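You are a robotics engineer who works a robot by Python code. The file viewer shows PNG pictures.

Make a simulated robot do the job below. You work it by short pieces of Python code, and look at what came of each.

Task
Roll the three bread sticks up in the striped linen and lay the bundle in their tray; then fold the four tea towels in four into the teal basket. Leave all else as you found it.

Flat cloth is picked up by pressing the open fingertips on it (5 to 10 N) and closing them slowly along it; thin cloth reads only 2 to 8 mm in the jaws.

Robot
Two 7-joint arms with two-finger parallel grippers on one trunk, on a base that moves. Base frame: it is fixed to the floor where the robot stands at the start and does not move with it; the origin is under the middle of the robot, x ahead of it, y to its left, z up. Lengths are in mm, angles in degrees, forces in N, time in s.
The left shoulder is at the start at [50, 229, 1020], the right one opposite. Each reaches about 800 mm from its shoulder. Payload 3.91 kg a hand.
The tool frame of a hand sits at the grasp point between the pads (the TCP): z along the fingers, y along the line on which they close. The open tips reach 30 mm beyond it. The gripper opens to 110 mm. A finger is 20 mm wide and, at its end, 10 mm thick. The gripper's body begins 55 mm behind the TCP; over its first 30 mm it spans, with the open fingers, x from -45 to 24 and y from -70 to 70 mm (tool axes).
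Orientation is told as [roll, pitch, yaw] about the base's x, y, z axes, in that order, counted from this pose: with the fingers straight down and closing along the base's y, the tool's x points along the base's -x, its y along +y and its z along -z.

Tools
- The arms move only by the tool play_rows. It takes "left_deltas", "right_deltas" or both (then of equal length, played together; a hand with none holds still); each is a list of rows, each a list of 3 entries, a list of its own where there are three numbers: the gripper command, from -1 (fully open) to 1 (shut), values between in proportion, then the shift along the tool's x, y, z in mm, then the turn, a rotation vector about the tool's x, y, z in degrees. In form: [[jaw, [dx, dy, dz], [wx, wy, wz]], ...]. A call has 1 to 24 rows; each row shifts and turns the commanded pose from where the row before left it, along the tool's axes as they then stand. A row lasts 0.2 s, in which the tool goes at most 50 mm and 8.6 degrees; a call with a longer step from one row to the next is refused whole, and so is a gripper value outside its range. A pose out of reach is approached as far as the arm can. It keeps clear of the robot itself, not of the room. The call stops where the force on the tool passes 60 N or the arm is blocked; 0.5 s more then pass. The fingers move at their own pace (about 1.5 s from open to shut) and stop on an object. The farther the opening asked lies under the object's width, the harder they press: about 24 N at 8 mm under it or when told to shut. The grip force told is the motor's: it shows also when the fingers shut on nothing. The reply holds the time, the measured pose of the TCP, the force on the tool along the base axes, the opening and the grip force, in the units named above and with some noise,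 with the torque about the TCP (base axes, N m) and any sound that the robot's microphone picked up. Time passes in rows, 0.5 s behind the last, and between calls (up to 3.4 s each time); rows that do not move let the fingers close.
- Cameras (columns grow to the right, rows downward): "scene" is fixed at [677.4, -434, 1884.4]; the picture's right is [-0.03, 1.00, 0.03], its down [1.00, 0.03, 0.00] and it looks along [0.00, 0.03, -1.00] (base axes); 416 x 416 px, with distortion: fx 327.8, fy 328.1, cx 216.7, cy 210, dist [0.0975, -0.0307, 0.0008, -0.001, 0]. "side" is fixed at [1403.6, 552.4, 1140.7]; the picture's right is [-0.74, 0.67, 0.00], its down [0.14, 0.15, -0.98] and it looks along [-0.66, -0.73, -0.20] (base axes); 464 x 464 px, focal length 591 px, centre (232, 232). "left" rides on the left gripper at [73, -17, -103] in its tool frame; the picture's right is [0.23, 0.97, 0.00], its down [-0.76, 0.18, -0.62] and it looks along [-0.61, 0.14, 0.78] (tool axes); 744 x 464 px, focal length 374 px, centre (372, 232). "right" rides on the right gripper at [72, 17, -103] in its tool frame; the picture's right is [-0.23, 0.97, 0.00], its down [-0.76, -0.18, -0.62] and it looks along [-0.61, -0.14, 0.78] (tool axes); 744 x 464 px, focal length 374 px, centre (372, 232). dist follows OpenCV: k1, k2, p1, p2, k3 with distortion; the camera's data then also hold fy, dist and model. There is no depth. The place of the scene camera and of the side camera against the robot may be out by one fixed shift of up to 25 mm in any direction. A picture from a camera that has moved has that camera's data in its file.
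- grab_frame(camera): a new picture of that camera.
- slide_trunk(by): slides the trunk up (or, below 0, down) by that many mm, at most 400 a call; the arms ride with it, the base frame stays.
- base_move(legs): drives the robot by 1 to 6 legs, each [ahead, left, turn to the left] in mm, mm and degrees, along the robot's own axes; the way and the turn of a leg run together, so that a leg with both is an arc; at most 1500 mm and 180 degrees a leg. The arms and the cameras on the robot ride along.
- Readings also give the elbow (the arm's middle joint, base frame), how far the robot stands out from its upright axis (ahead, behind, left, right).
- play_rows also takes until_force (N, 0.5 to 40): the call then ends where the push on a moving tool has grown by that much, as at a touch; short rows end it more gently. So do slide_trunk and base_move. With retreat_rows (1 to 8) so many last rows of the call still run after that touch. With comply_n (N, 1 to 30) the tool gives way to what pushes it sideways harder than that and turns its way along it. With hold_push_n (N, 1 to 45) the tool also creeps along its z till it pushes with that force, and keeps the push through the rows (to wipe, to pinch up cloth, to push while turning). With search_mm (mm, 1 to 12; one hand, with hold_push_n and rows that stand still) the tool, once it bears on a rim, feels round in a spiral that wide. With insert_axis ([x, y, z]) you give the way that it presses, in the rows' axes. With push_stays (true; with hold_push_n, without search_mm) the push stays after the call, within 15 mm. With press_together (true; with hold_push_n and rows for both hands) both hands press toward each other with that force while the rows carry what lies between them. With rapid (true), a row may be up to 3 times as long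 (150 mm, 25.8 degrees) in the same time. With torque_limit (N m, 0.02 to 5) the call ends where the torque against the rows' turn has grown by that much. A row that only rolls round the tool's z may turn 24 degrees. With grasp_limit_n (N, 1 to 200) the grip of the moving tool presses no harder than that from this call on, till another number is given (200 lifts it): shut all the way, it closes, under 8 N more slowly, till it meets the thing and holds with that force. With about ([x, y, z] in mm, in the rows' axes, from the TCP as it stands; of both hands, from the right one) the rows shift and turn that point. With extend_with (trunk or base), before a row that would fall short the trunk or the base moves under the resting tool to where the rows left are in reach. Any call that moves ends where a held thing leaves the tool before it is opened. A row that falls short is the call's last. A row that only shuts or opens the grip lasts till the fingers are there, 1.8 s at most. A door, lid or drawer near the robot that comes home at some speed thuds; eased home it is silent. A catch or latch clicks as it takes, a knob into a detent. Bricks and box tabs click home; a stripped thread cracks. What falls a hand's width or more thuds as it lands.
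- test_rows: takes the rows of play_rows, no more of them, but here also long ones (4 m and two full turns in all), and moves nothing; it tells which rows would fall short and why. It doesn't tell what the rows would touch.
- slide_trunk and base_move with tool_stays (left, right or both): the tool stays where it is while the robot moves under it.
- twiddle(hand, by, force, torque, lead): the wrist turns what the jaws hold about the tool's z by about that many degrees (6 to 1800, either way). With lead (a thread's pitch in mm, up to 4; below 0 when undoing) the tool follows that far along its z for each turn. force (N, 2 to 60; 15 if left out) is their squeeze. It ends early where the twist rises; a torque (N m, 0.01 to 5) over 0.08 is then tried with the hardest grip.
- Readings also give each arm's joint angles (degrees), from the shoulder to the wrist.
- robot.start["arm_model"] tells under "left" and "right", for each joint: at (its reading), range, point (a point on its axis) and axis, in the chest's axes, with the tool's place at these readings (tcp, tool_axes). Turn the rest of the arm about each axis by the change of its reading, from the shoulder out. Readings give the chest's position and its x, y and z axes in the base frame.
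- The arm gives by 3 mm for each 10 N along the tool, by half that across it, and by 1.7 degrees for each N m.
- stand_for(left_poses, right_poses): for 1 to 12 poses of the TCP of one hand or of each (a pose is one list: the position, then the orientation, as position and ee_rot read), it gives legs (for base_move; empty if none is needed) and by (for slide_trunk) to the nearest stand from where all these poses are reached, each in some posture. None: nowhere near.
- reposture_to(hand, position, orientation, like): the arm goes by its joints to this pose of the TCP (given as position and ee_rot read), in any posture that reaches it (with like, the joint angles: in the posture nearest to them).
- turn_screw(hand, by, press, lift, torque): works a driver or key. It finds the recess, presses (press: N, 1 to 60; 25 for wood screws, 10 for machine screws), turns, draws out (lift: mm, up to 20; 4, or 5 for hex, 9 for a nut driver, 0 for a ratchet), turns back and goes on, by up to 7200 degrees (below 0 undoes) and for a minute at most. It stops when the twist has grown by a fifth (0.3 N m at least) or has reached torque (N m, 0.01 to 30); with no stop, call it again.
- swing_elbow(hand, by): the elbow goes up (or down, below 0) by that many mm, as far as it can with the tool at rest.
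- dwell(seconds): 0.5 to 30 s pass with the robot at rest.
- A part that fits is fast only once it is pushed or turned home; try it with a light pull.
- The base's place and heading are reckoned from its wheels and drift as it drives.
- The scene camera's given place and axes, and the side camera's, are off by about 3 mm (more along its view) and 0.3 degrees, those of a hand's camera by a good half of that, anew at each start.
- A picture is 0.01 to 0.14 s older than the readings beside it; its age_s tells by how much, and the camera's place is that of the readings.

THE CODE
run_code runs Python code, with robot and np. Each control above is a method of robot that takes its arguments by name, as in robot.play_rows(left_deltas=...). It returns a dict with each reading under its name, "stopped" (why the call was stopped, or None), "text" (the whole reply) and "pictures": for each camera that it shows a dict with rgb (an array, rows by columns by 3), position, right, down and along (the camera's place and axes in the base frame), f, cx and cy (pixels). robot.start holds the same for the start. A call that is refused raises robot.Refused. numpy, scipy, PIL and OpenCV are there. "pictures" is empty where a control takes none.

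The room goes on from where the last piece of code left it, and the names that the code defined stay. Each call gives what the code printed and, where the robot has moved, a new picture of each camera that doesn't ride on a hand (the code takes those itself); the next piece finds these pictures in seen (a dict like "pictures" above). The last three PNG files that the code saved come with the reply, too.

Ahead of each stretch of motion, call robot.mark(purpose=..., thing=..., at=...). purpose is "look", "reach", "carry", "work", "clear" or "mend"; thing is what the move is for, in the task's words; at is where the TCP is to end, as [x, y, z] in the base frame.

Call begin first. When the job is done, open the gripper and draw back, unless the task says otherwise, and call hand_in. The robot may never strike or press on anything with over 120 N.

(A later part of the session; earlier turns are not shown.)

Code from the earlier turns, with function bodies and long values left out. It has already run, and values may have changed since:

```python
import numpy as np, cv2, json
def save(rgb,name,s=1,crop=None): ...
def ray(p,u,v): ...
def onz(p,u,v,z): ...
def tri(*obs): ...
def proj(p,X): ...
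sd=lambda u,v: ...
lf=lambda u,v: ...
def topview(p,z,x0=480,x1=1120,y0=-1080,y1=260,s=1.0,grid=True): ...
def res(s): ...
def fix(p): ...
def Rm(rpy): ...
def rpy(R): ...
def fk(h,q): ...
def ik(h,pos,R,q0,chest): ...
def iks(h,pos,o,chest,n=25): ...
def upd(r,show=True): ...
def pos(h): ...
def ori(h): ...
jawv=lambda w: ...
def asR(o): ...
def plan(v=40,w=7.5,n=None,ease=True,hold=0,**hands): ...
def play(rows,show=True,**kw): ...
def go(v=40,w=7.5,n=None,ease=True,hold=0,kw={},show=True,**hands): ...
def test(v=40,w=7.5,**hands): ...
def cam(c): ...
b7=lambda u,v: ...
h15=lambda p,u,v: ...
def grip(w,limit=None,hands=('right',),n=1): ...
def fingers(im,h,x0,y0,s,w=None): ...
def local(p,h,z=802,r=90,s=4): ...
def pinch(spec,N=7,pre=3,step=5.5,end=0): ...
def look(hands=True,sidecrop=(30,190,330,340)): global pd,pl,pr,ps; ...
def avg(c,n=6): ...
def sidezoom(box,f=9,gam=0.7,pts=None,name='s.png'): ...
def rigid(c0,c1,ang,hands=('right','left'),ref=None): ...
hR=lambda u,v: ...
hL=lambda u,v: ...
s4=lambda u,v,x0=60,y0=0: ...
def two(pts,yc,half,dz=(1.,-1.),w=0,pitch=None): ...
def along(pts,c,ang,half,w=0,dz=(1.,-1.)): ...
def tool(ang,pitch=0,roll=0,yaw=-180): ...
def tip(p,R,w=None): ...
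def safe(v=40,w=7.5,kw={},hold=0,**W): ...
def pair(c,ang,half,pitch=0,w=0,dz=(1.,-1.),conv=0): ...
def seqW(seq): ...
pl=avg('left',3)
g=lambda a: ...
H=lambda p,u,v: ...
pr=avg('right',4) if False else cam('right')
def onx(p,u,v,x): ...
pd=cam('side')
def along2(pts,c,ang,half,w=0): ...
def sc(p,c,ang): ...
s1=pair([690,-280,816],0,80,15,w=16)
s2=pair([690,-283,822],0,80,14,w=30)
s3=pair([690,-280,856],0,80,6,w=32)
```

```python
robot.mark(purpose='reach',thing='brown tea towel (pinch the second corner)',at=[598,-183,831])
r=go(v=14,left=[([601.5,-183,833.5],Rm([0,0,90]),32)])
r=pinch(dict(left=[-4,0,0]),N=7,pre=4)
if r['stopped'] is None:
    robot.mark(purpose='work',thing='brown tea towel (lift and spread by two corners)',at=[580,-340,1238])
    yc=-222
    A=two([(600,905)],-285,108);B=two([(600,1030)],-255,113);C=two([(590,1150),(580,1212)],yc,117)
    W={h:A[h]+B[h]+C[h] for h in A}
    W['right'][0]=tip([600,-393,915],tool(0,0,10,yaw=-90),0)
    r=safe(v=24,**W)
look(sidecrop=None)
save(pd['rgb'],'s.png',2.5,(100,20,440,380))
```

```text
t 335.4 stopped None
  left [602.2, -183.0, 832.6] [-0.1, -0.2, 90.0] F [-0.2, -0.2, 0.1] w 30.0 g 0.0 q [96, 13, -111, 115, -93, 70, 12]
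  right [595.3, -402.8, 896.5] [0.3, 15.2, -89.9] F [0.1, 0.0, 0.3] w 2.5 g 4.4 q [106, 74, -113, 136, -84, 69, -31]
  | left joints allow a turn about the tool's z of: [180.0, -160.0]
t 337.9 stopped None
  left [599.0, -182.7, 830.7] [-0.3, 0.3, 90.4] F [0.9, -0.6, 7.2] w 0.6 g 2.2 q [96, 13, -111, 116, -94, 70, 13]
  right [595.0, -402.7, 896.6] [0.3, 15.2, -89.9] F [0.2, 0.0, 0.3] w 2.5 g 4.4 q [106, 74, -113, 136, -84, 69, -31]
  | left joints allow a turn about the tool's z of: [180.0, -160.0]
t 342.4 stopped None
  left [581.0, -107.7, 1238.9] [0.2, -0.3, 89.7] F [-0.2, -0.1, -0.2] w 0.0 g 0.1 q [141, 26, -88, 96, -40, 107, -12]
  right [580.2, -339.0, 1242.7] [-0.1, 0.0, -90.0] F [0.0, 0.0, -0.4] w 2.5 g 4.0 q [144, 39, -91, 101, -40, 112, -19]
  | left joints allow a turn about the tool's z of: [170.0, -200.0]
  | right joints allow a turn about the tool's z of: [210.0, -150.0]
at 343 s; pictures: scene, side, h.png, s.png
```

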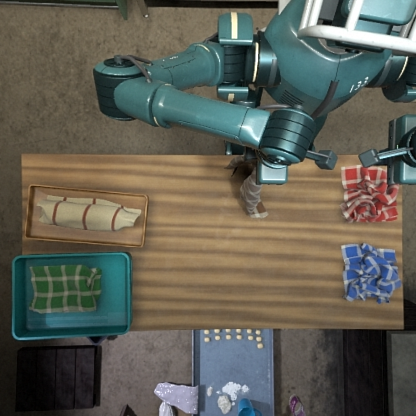

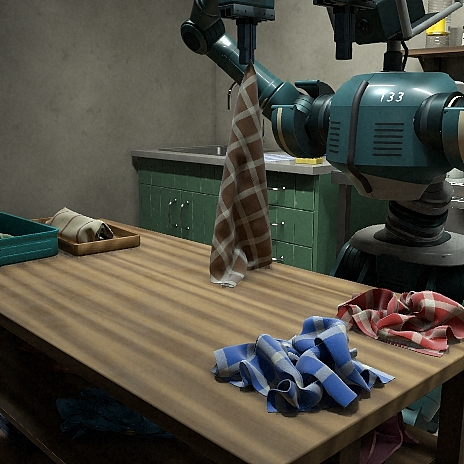

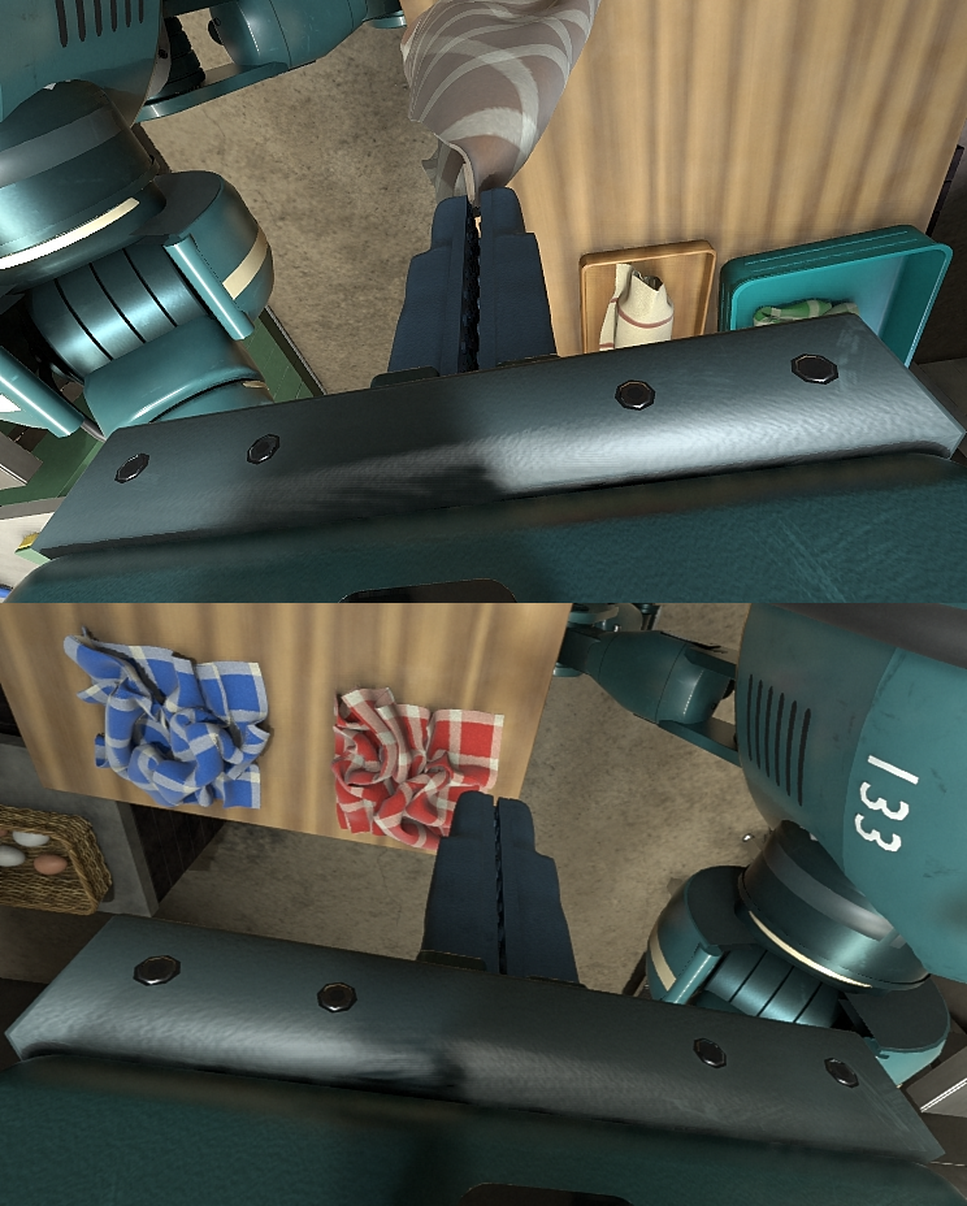

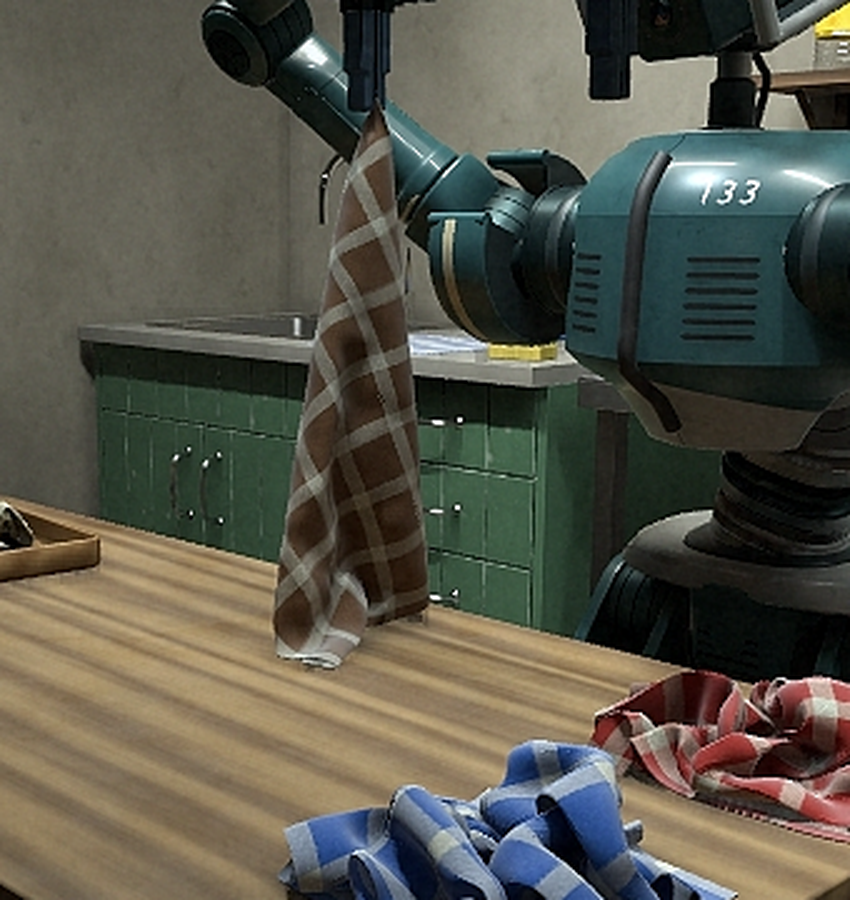

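```python
pr=avg('right',6);ps=avg('scene',6);pd=avg('side',6)
def gam(im,g=0.6): return (255*(np.clip(im,0,255)/255.)**g).astype(np.uint8)
save(gam(pr['rgb'],0.8),'a.png',5,(280,0,480,180))
save(gam(ps['rgb'],0.7),'b.png',10,(215,140,295,230))
save(gam(pd['rgb'],0.6),'s.png',4.5,(180,50,310,300))
```

```text
at 347 s; pictures: a.png, b.png, s.png
```

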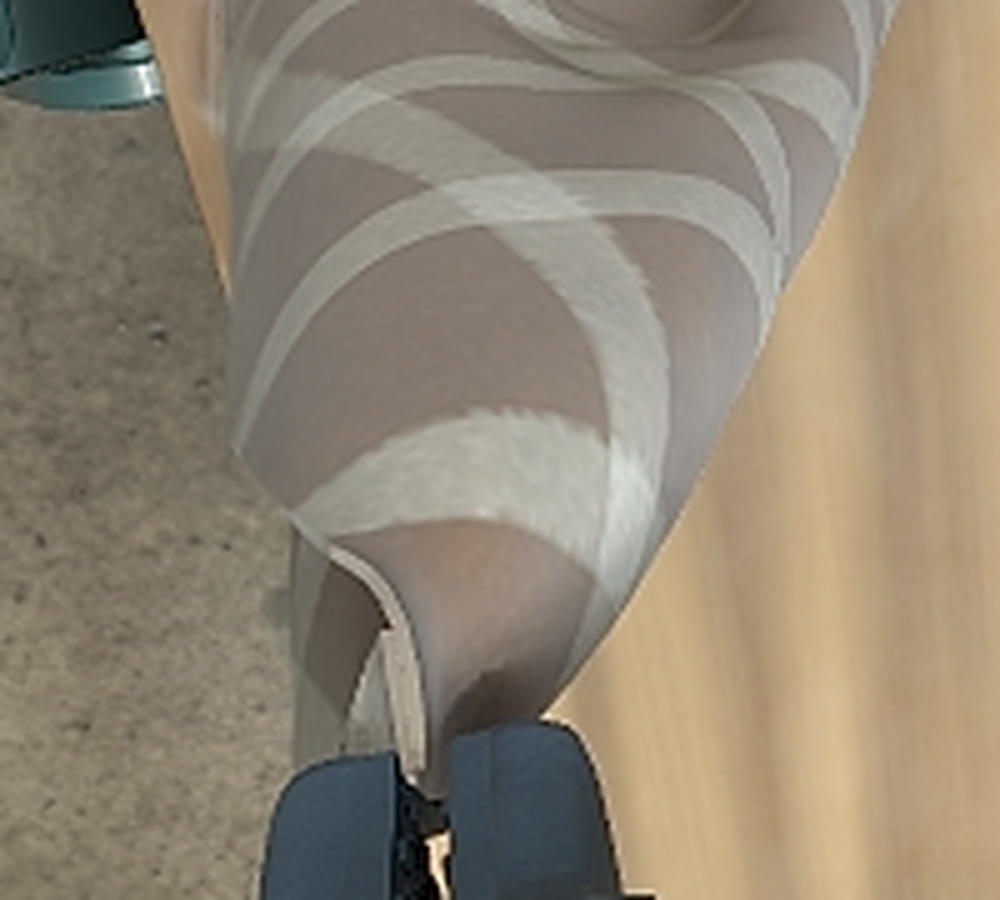

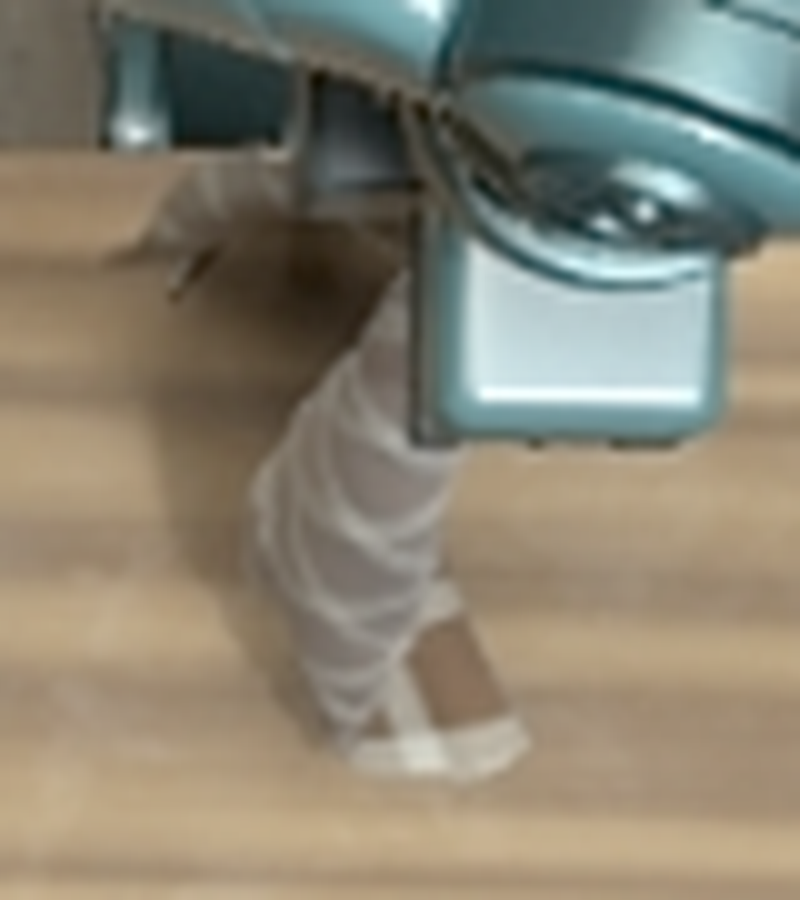

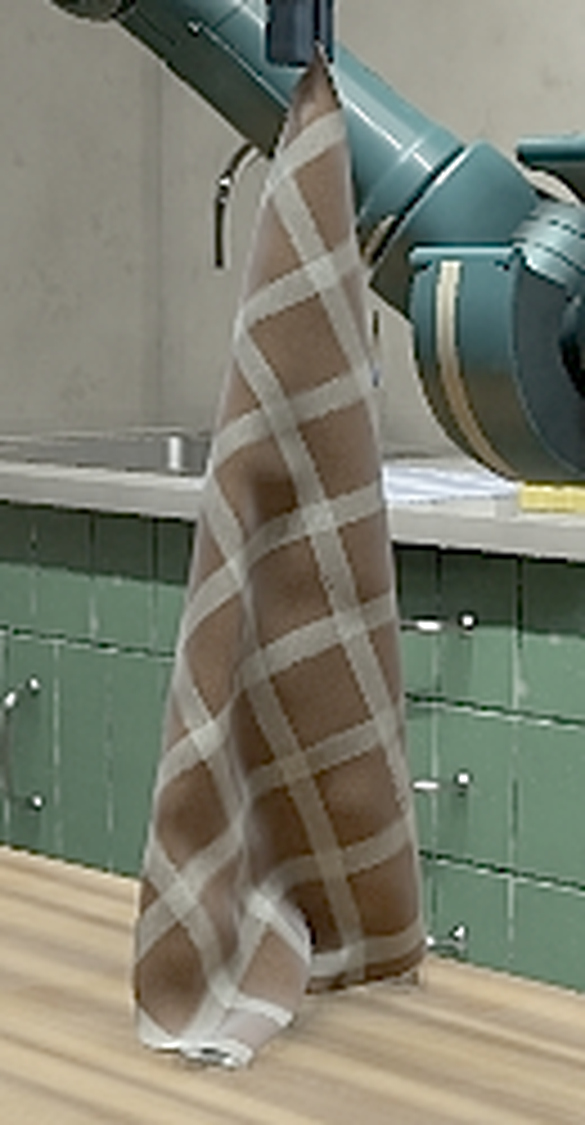

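```python
print({k:[ (j['range']) for j in v['joints']] if isinstance(v,dict) and 'joints' in v else None for k,v in robot.start['arm_model'].items()})
for z in (1280,1315):
  for pit in (0,-15):
    print(z,pit)
    test(right=[tip([640,-340,z-30],tool(0,pit/2,0,yaw=-130),0),tip([700,-340,z],tool(0,pit,0,yaw=-180),0)],
     left=[tip([630,-120,1150],tool(0,0,-30,yaw=90),34),tip([690,-190,z-245],tool(0,0,-62,yaw=90),34)])
```

```text
{'left': None, 'right': None}
1280 0
15 rows: every row is in reach
1280 -15
15 rows: every row is in reach
1315 0
15 rows: every row is in reach
1315 -15
15 rows: every row is in reach
at 349 s; pictures: scene, side
```

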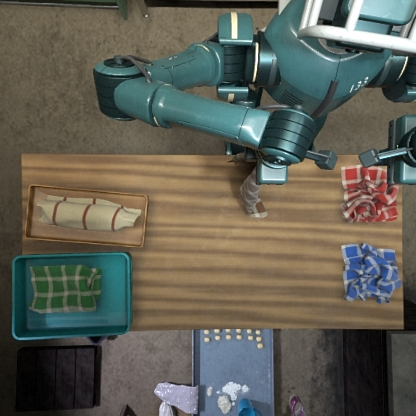

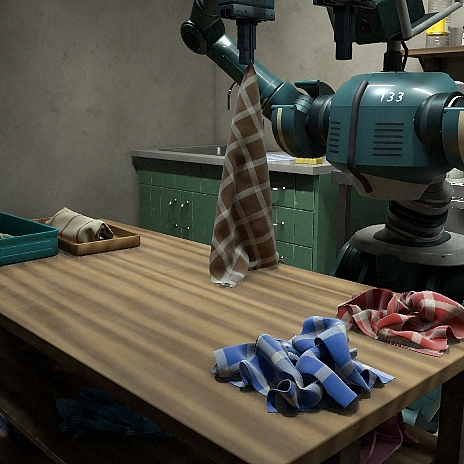

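```python
robot.mark(purpose='mend',thing='brown tea towel (offer its hanging corner to the left hand)',at=[690,-163,1065])
r=safe(v=25,w=6.5,right=[tip([630,-340,1285],tool(0,0,0,yaw=-130),0),tip([690,-340,1305],tool(0,0,0,yaw=-190),0)],
     left=[tip([630,-115,1150],tool(0,0,-30,yaw=90),34),tip([685,-190,1052],tool(0,0,-62,yaw=90),38)])
look(sidecrop=None)
save(gam(pd['rgb'],0.7),'s.png',3,(100,0,400,320))
```

```text
t 352.5 stopped None
  left [684.5, -163.3, 1066.2] [-0.2, 61.7, 89.8] F [-1.3, 1.4, 0.2] w 38.4 g 0.1 q [96, 50, -87, 116, -50, 40, -38]
  right [690.8, -339.5, 1334.9] [0.1, 0.0, 170.0] F [0.0, -0.1, -0.3] w 2.5 g 3.8 q [158, 13, -134, 55, -27, 115, 40]
  | left joints allow a turn about the tool's z of: [150.0, -280.0]
  | right joints allow a turn about the tool's z of: [130.0, -210.0]
at 353 s; pictures: scene, side, h.png, s.png
```

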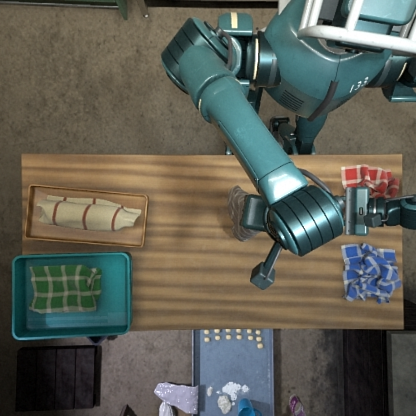

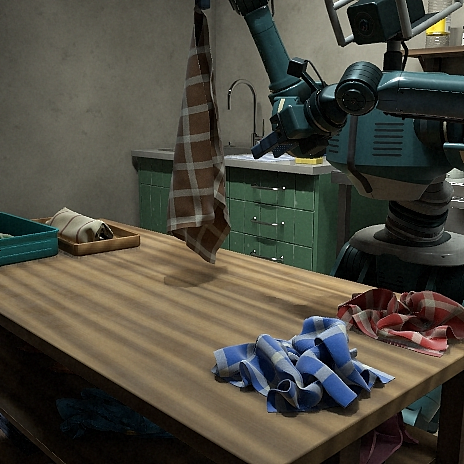

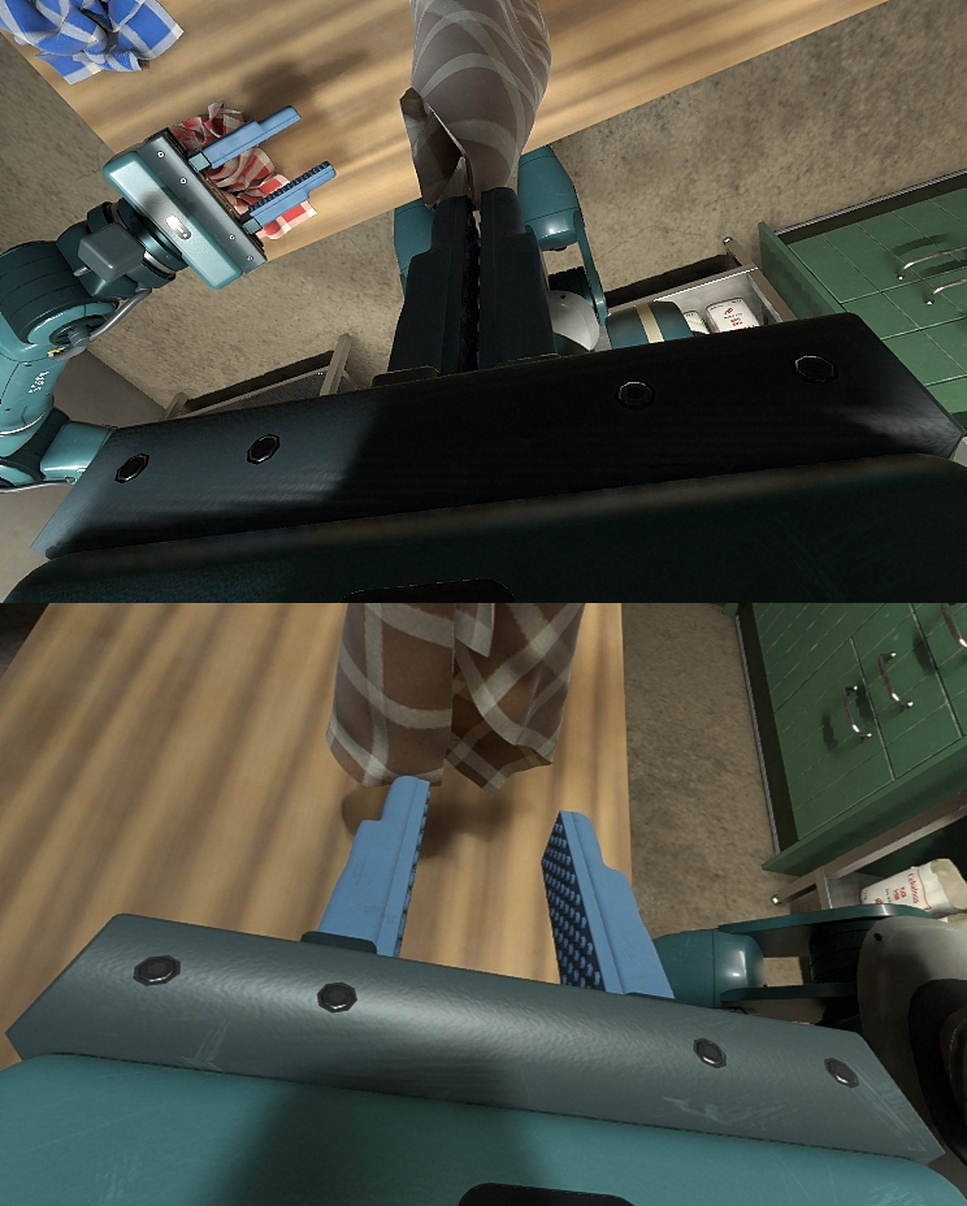

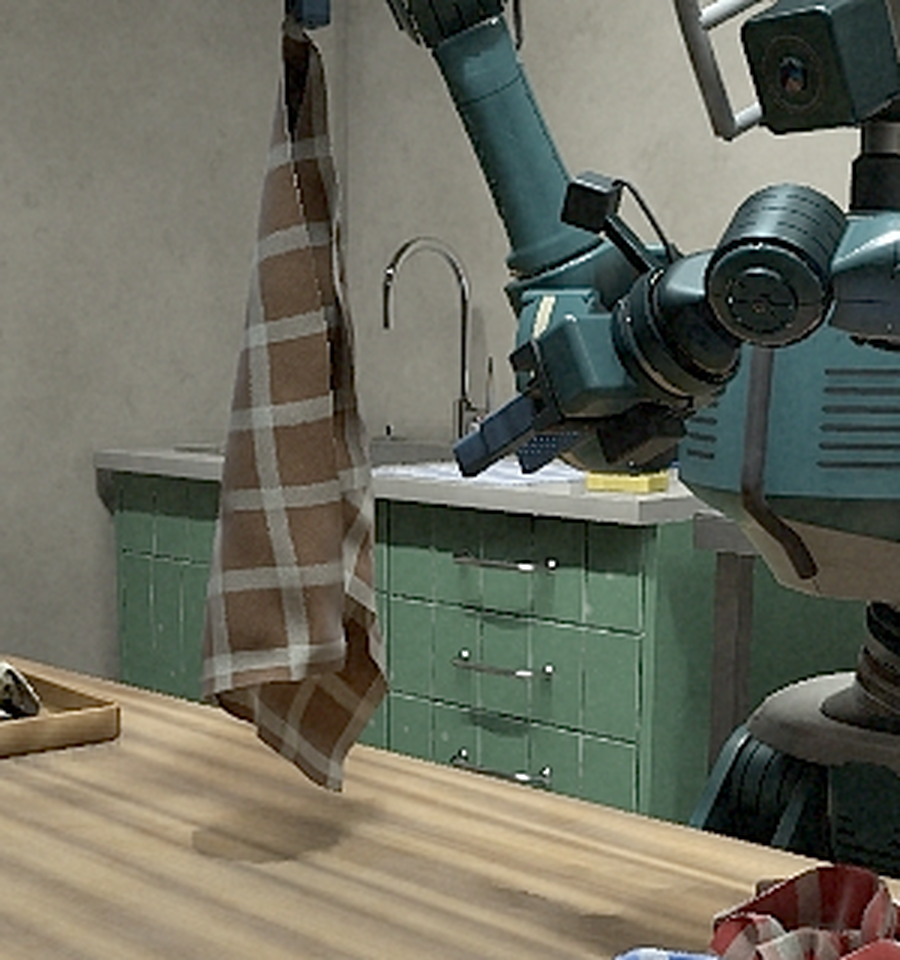

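```python
pl=avg('left',4);pd=avg('side',6);pr=avg('right',3)
save(gam(pl['rgb'],0.6),'a.png',4.5,(240,0,470,170))
save(gam(pd['rgb'],0.55),'s.png',9,(165,110,255,230))
save(gam(pr['rgb'],0.5),'b.png',5,(280,0,450,180))
```

```text
at 357 s; pictures: a.png, s.png, b.png
```

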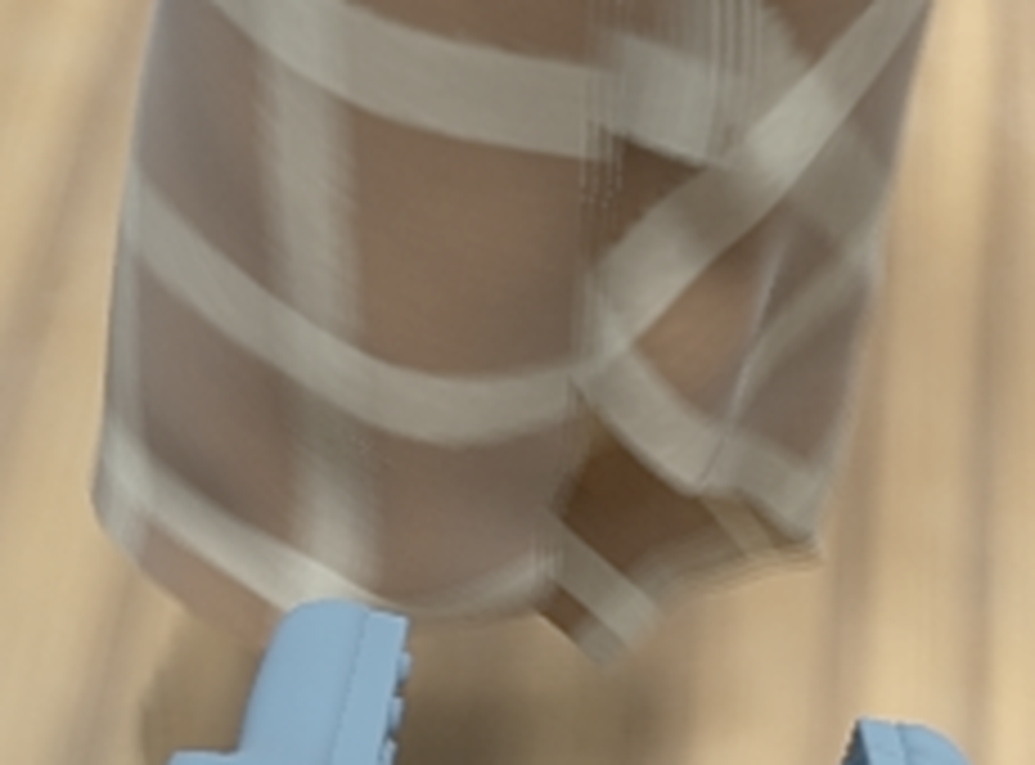

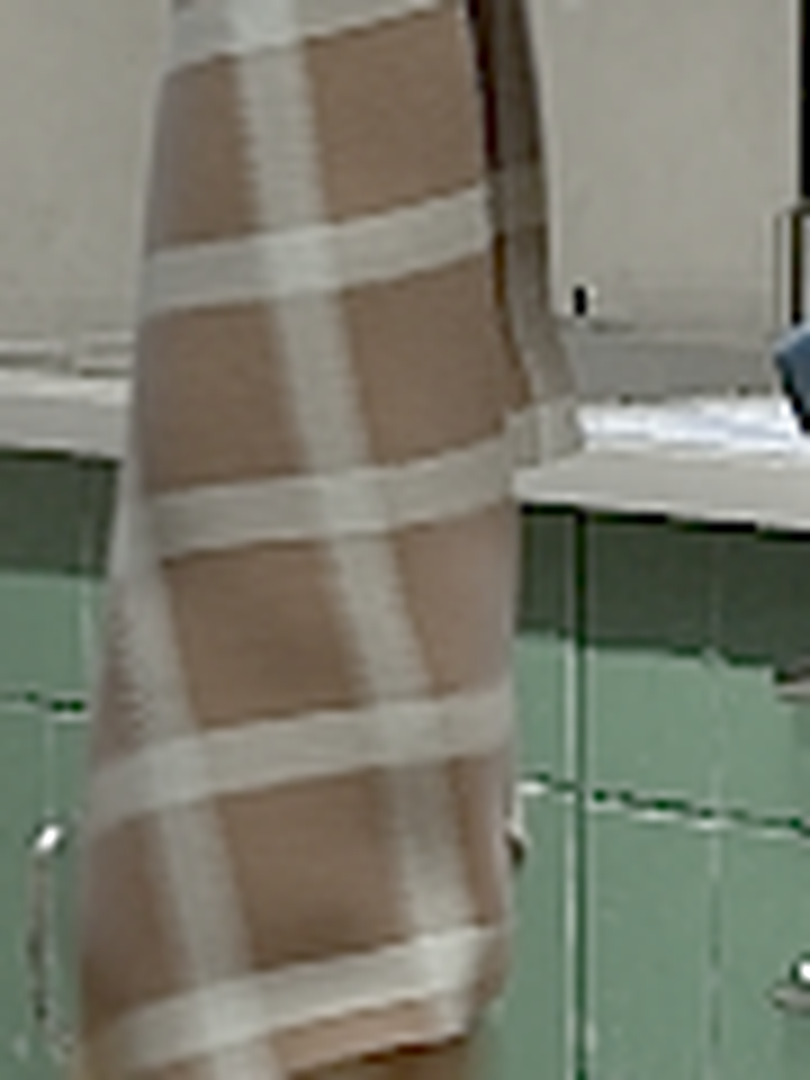

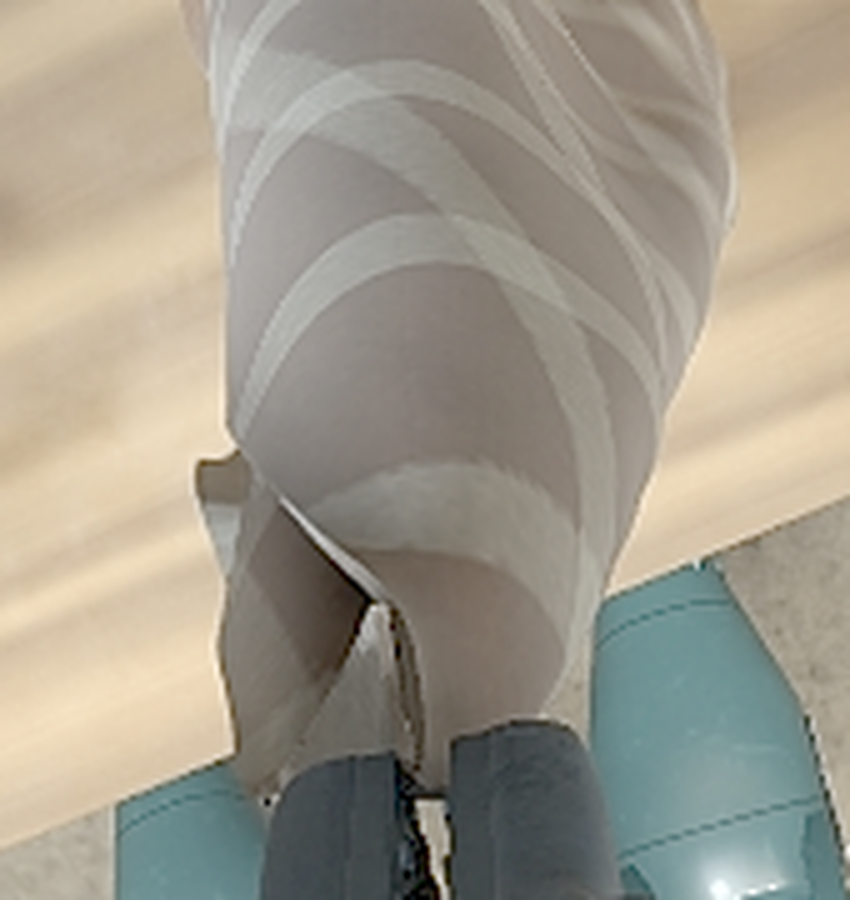

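```python
fr=[cam('left') for i in range(4)];pd=cam('side');pr=cam('right');pl=fr[-1]
save(np.hstack([gam(f['rgb'][0:110,330:450],0.6) for f in fr]),'a.png',2.6)
save(gam(pd['rgb'],0.55),'s.png',9,(185,100,265,190))
save(gam(pr['rgb'],0.5),'b.png',5,(280,0,450,180))
```

```text
at 357 s; pictures: a.png, s.png, b.png
```

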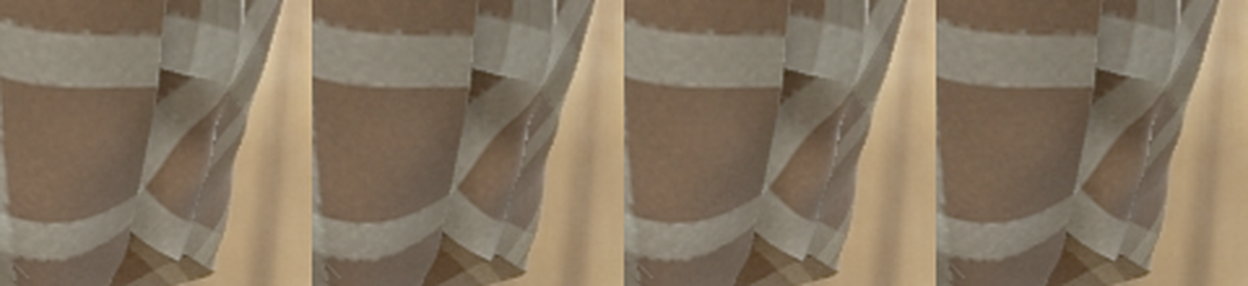

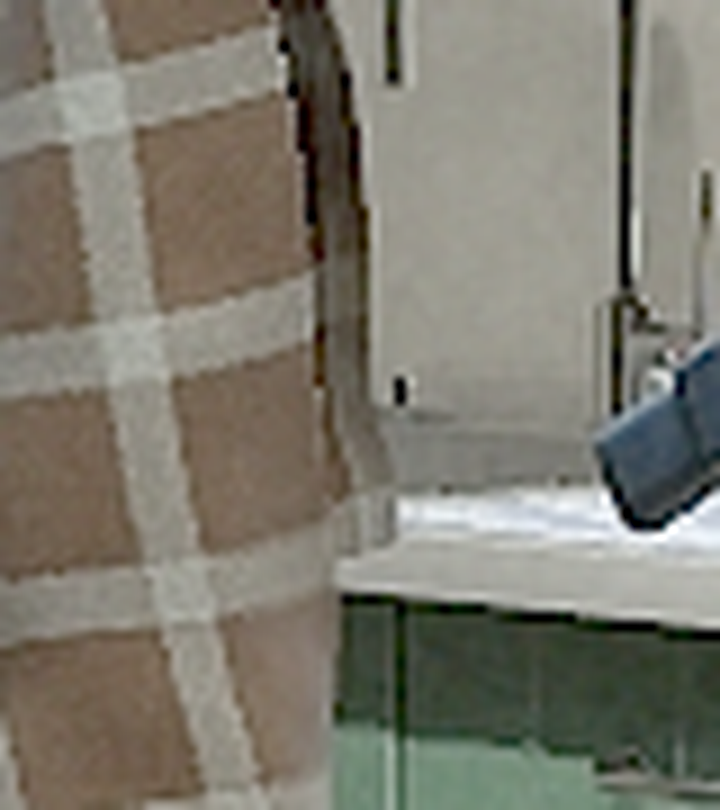

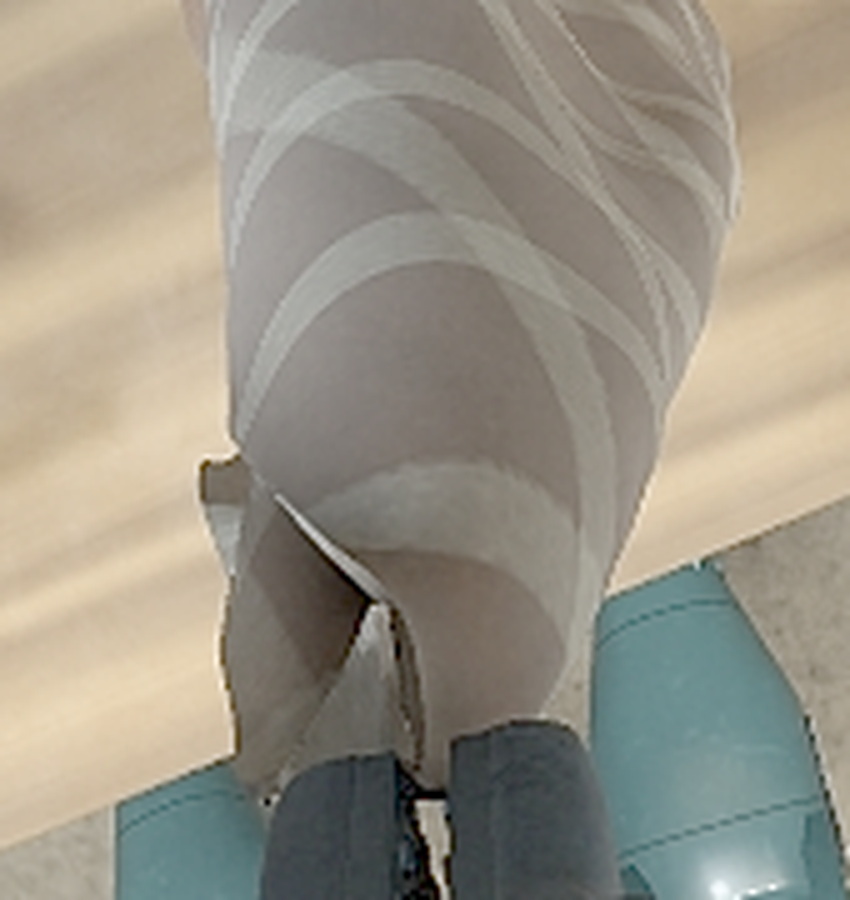

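```python
print('corner',tri((pl,417,31.5),(pd,229.2,160)))
print('corner3',tri((pl,417,31.5),(pd,229.2,160),(pr,325,128)), tri((pl,417,31.5),(pr,325,128)), tri((pl,417,31.5),(pr,320,93)))
print('long edge band',tri((pl,390.4,33.5),(pd,222.2,162.8)))
print('long edge band top',tri((pl,392.5,12.5),(pd,222.2,156)))
# side camera against the left hand: far tip corner
for X in [pos('left')+ori('left')@np.array([10,-24,30]),pos('left')+ori('left')@np.array([-10,-24,30]),pos('left')+ori('left')@np.array([10,24,30]),pos('left')+ori('left')@np.array([-10,24,30])]:
    uv=proj(pd,X[None])[0];print(X.round(0),((uv-[185,100])*9).round(0))
save(gam(pl['rgb'],0.6),'a.png',9,(350,0,460,80))
X=tri((pl,417,31.5),(pd,229.2,160))[0];print((proj(pr,X[None])[0]-[280,0])*5)
```

```text
corner (array([ 665.1, -291.1, 1034.4]), [5.6, 5.6])
corner3 (array([ 656.8, -273.2, 1047. ]), [15.4, 20.6, 31.0]) (array([ 655.2, -263.2, 1068.2]), [19.7, 19.7]) (array([ 668.7, -271.8, 1055.7]), [3.6, 3.6])
long edge band (array([ 679.8, -292.8, 1029.1]), [4.2, 4.2])
long edge band top (array([ 681.8, -290.8, 1042.6]), [4.7, 4.7])
[ 708. -194. 1061.] [542. 428.]
[ 709. -185. 1043.] [575. 524.]
[ 660. -194. 1061.] [719. 418.]
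[ 661. -185. 1043.] [752. 511.]
[294.07322073 393.8185856 ]
at 357 s; pictures: a.png
```

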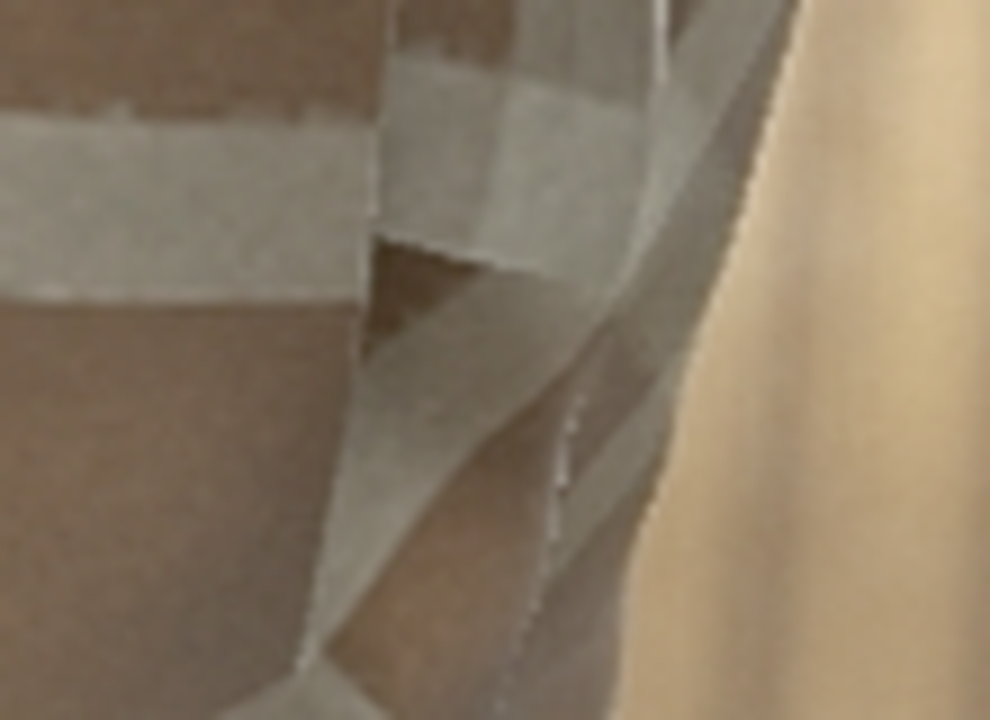

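```python
o=np.array([6.4,1.2])
def sd(u,v): return (pd,u-o[0],v-o[1])
C=tri((pl,418.3,32.4),sd(229.2,160));print('corner',C)
print('side edge at long edge',tri((pl,391.5,26),sd(222.2,161.7)))
print('long edge band',tri((pl,390.4,33.5),sd(222.2,162.8)))
print('long edge band top',tri((pl,392.0,13.5),sd(222.2,156)))
for X in (C[0],tri((pl,390.4,33.5),sd(222.2,162.8))[0]): print((proj(pr,X[None])[0]-[280,0])*5)
print(tri((pl,418.3,32.4),(pr,280+240/5,455/5)),tri((pl,418.3,32.4),(pr,280+200/5,463/5)))
save(gam(pd['rgb'],0.55),'s.png',6,(170,0,250,170))
save(gam(cam('scene')['rgb'],0.6),'b.png',10,(215,170,275,255))
```

```text
corner (array([ 666.2, -301.3, 1032.5]), [0.3, 0.3])
side edge at long edge (array([ 681.8, -303.8, 1030.1]), [0.1, 0.1])
long edge band (array([ 682.1, -302.3, 1027.4]), [1.2, 1.2])
long edge band top (array([ 684.1, -300.4, 1040.8]), [0.7, 0.7])
[336.6556981  366.04748934]
[309.07055046 281.80204302]
(array([ 666.4, -278.8, 1050.2]), [3.9, 3.9]) (array([ 668.5, -271.8, 1055.3]), [3.1, 3.1])
at 357 s; pictures: s.png, b.png
```

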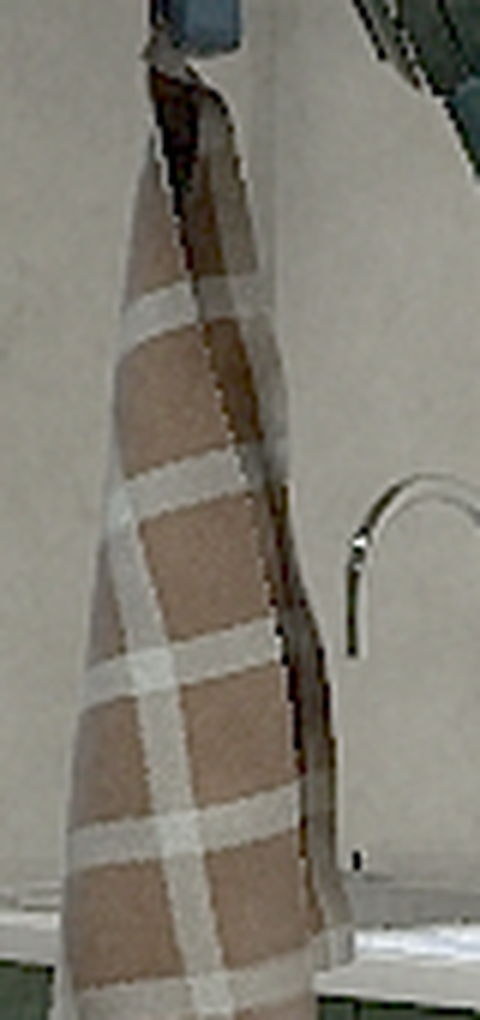

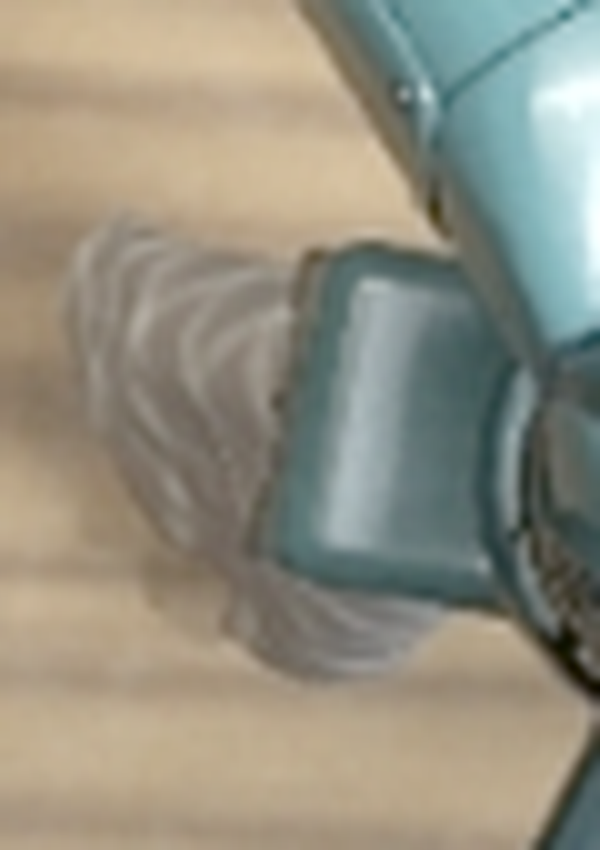

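```python
robot.mark(purpose='mend',thing='brown tea towel (point its hanging corner at the left hand)',at=[660,-330,1335])
r=safe(v=15,w=5,hold=4,right=[tip([660,-330,1305],tool(0,0,0,yaw=-268),0)],left=[tip([686,-225,1044],tool(0,0,-66,yaw=90),36)])
look(sidecrop=None)
save(gam(pd['rgb'],0.6),'s.png',5,(160,0,300,200))
```

```text
t 361.6 stopped None
  left [686.4, -198.0, 1056.3] [0.3, 66.3, 90.2] F [-1.5, 1.4, 0.2] w 35.4 g 0.1 q [94, 45, -88, 115, -51, 33, -39]
  right [659.6, -330.5, 1335.2] [-0.3, 0.1, 92.1] F [0.2, 0.0, -0.3] w 2.5 g 4.0 q [160, 17, -126, 64, -29, 115, 126]
  | left joints allow a turn about the tool's z of: [150.0, -290.0]
  | right joints allow a turn about the tool's z of: [50.0, -300.0]
at 362 s; pictures: scene, side, h.png, s.png
```

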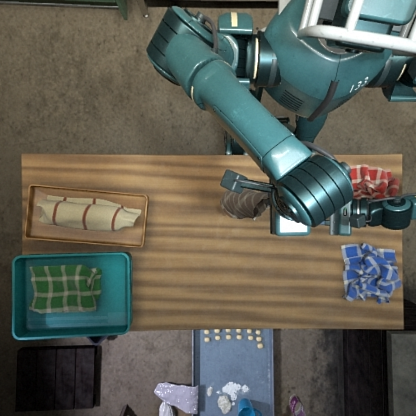

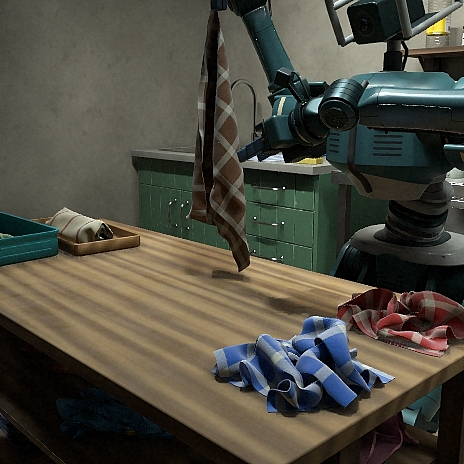

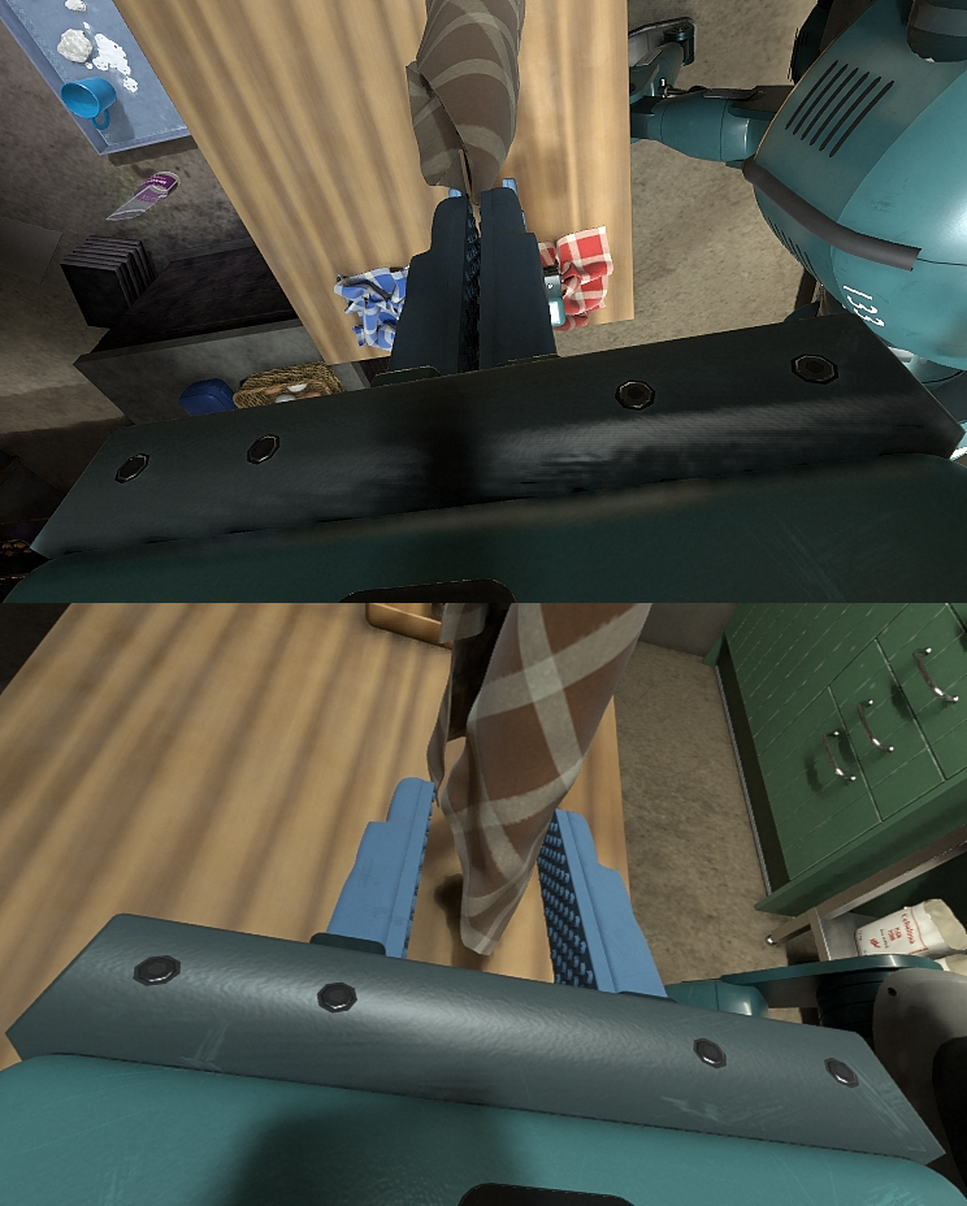

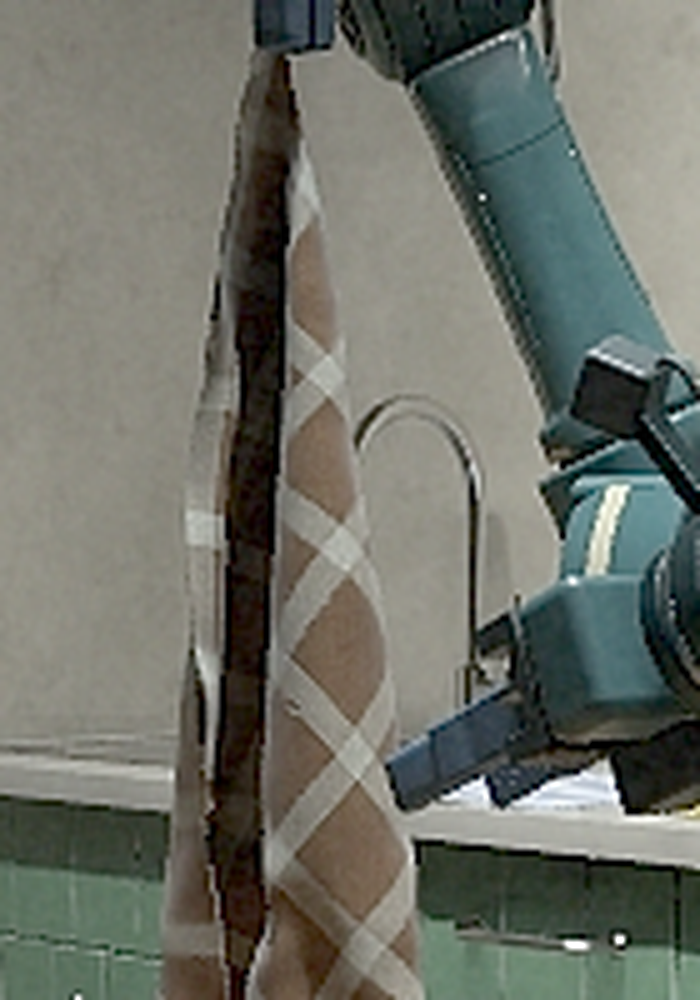

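```python
look(sidecrop=None)
save(gam(pd['rgb'],0.6),'s.png',5,(160,0,300,280))
save(gam(pl['rgb'],0.6),'a.png',5,(300,0,520,200))
```

```text
at 363 s; pictures: h.png, s.png, a.png
```

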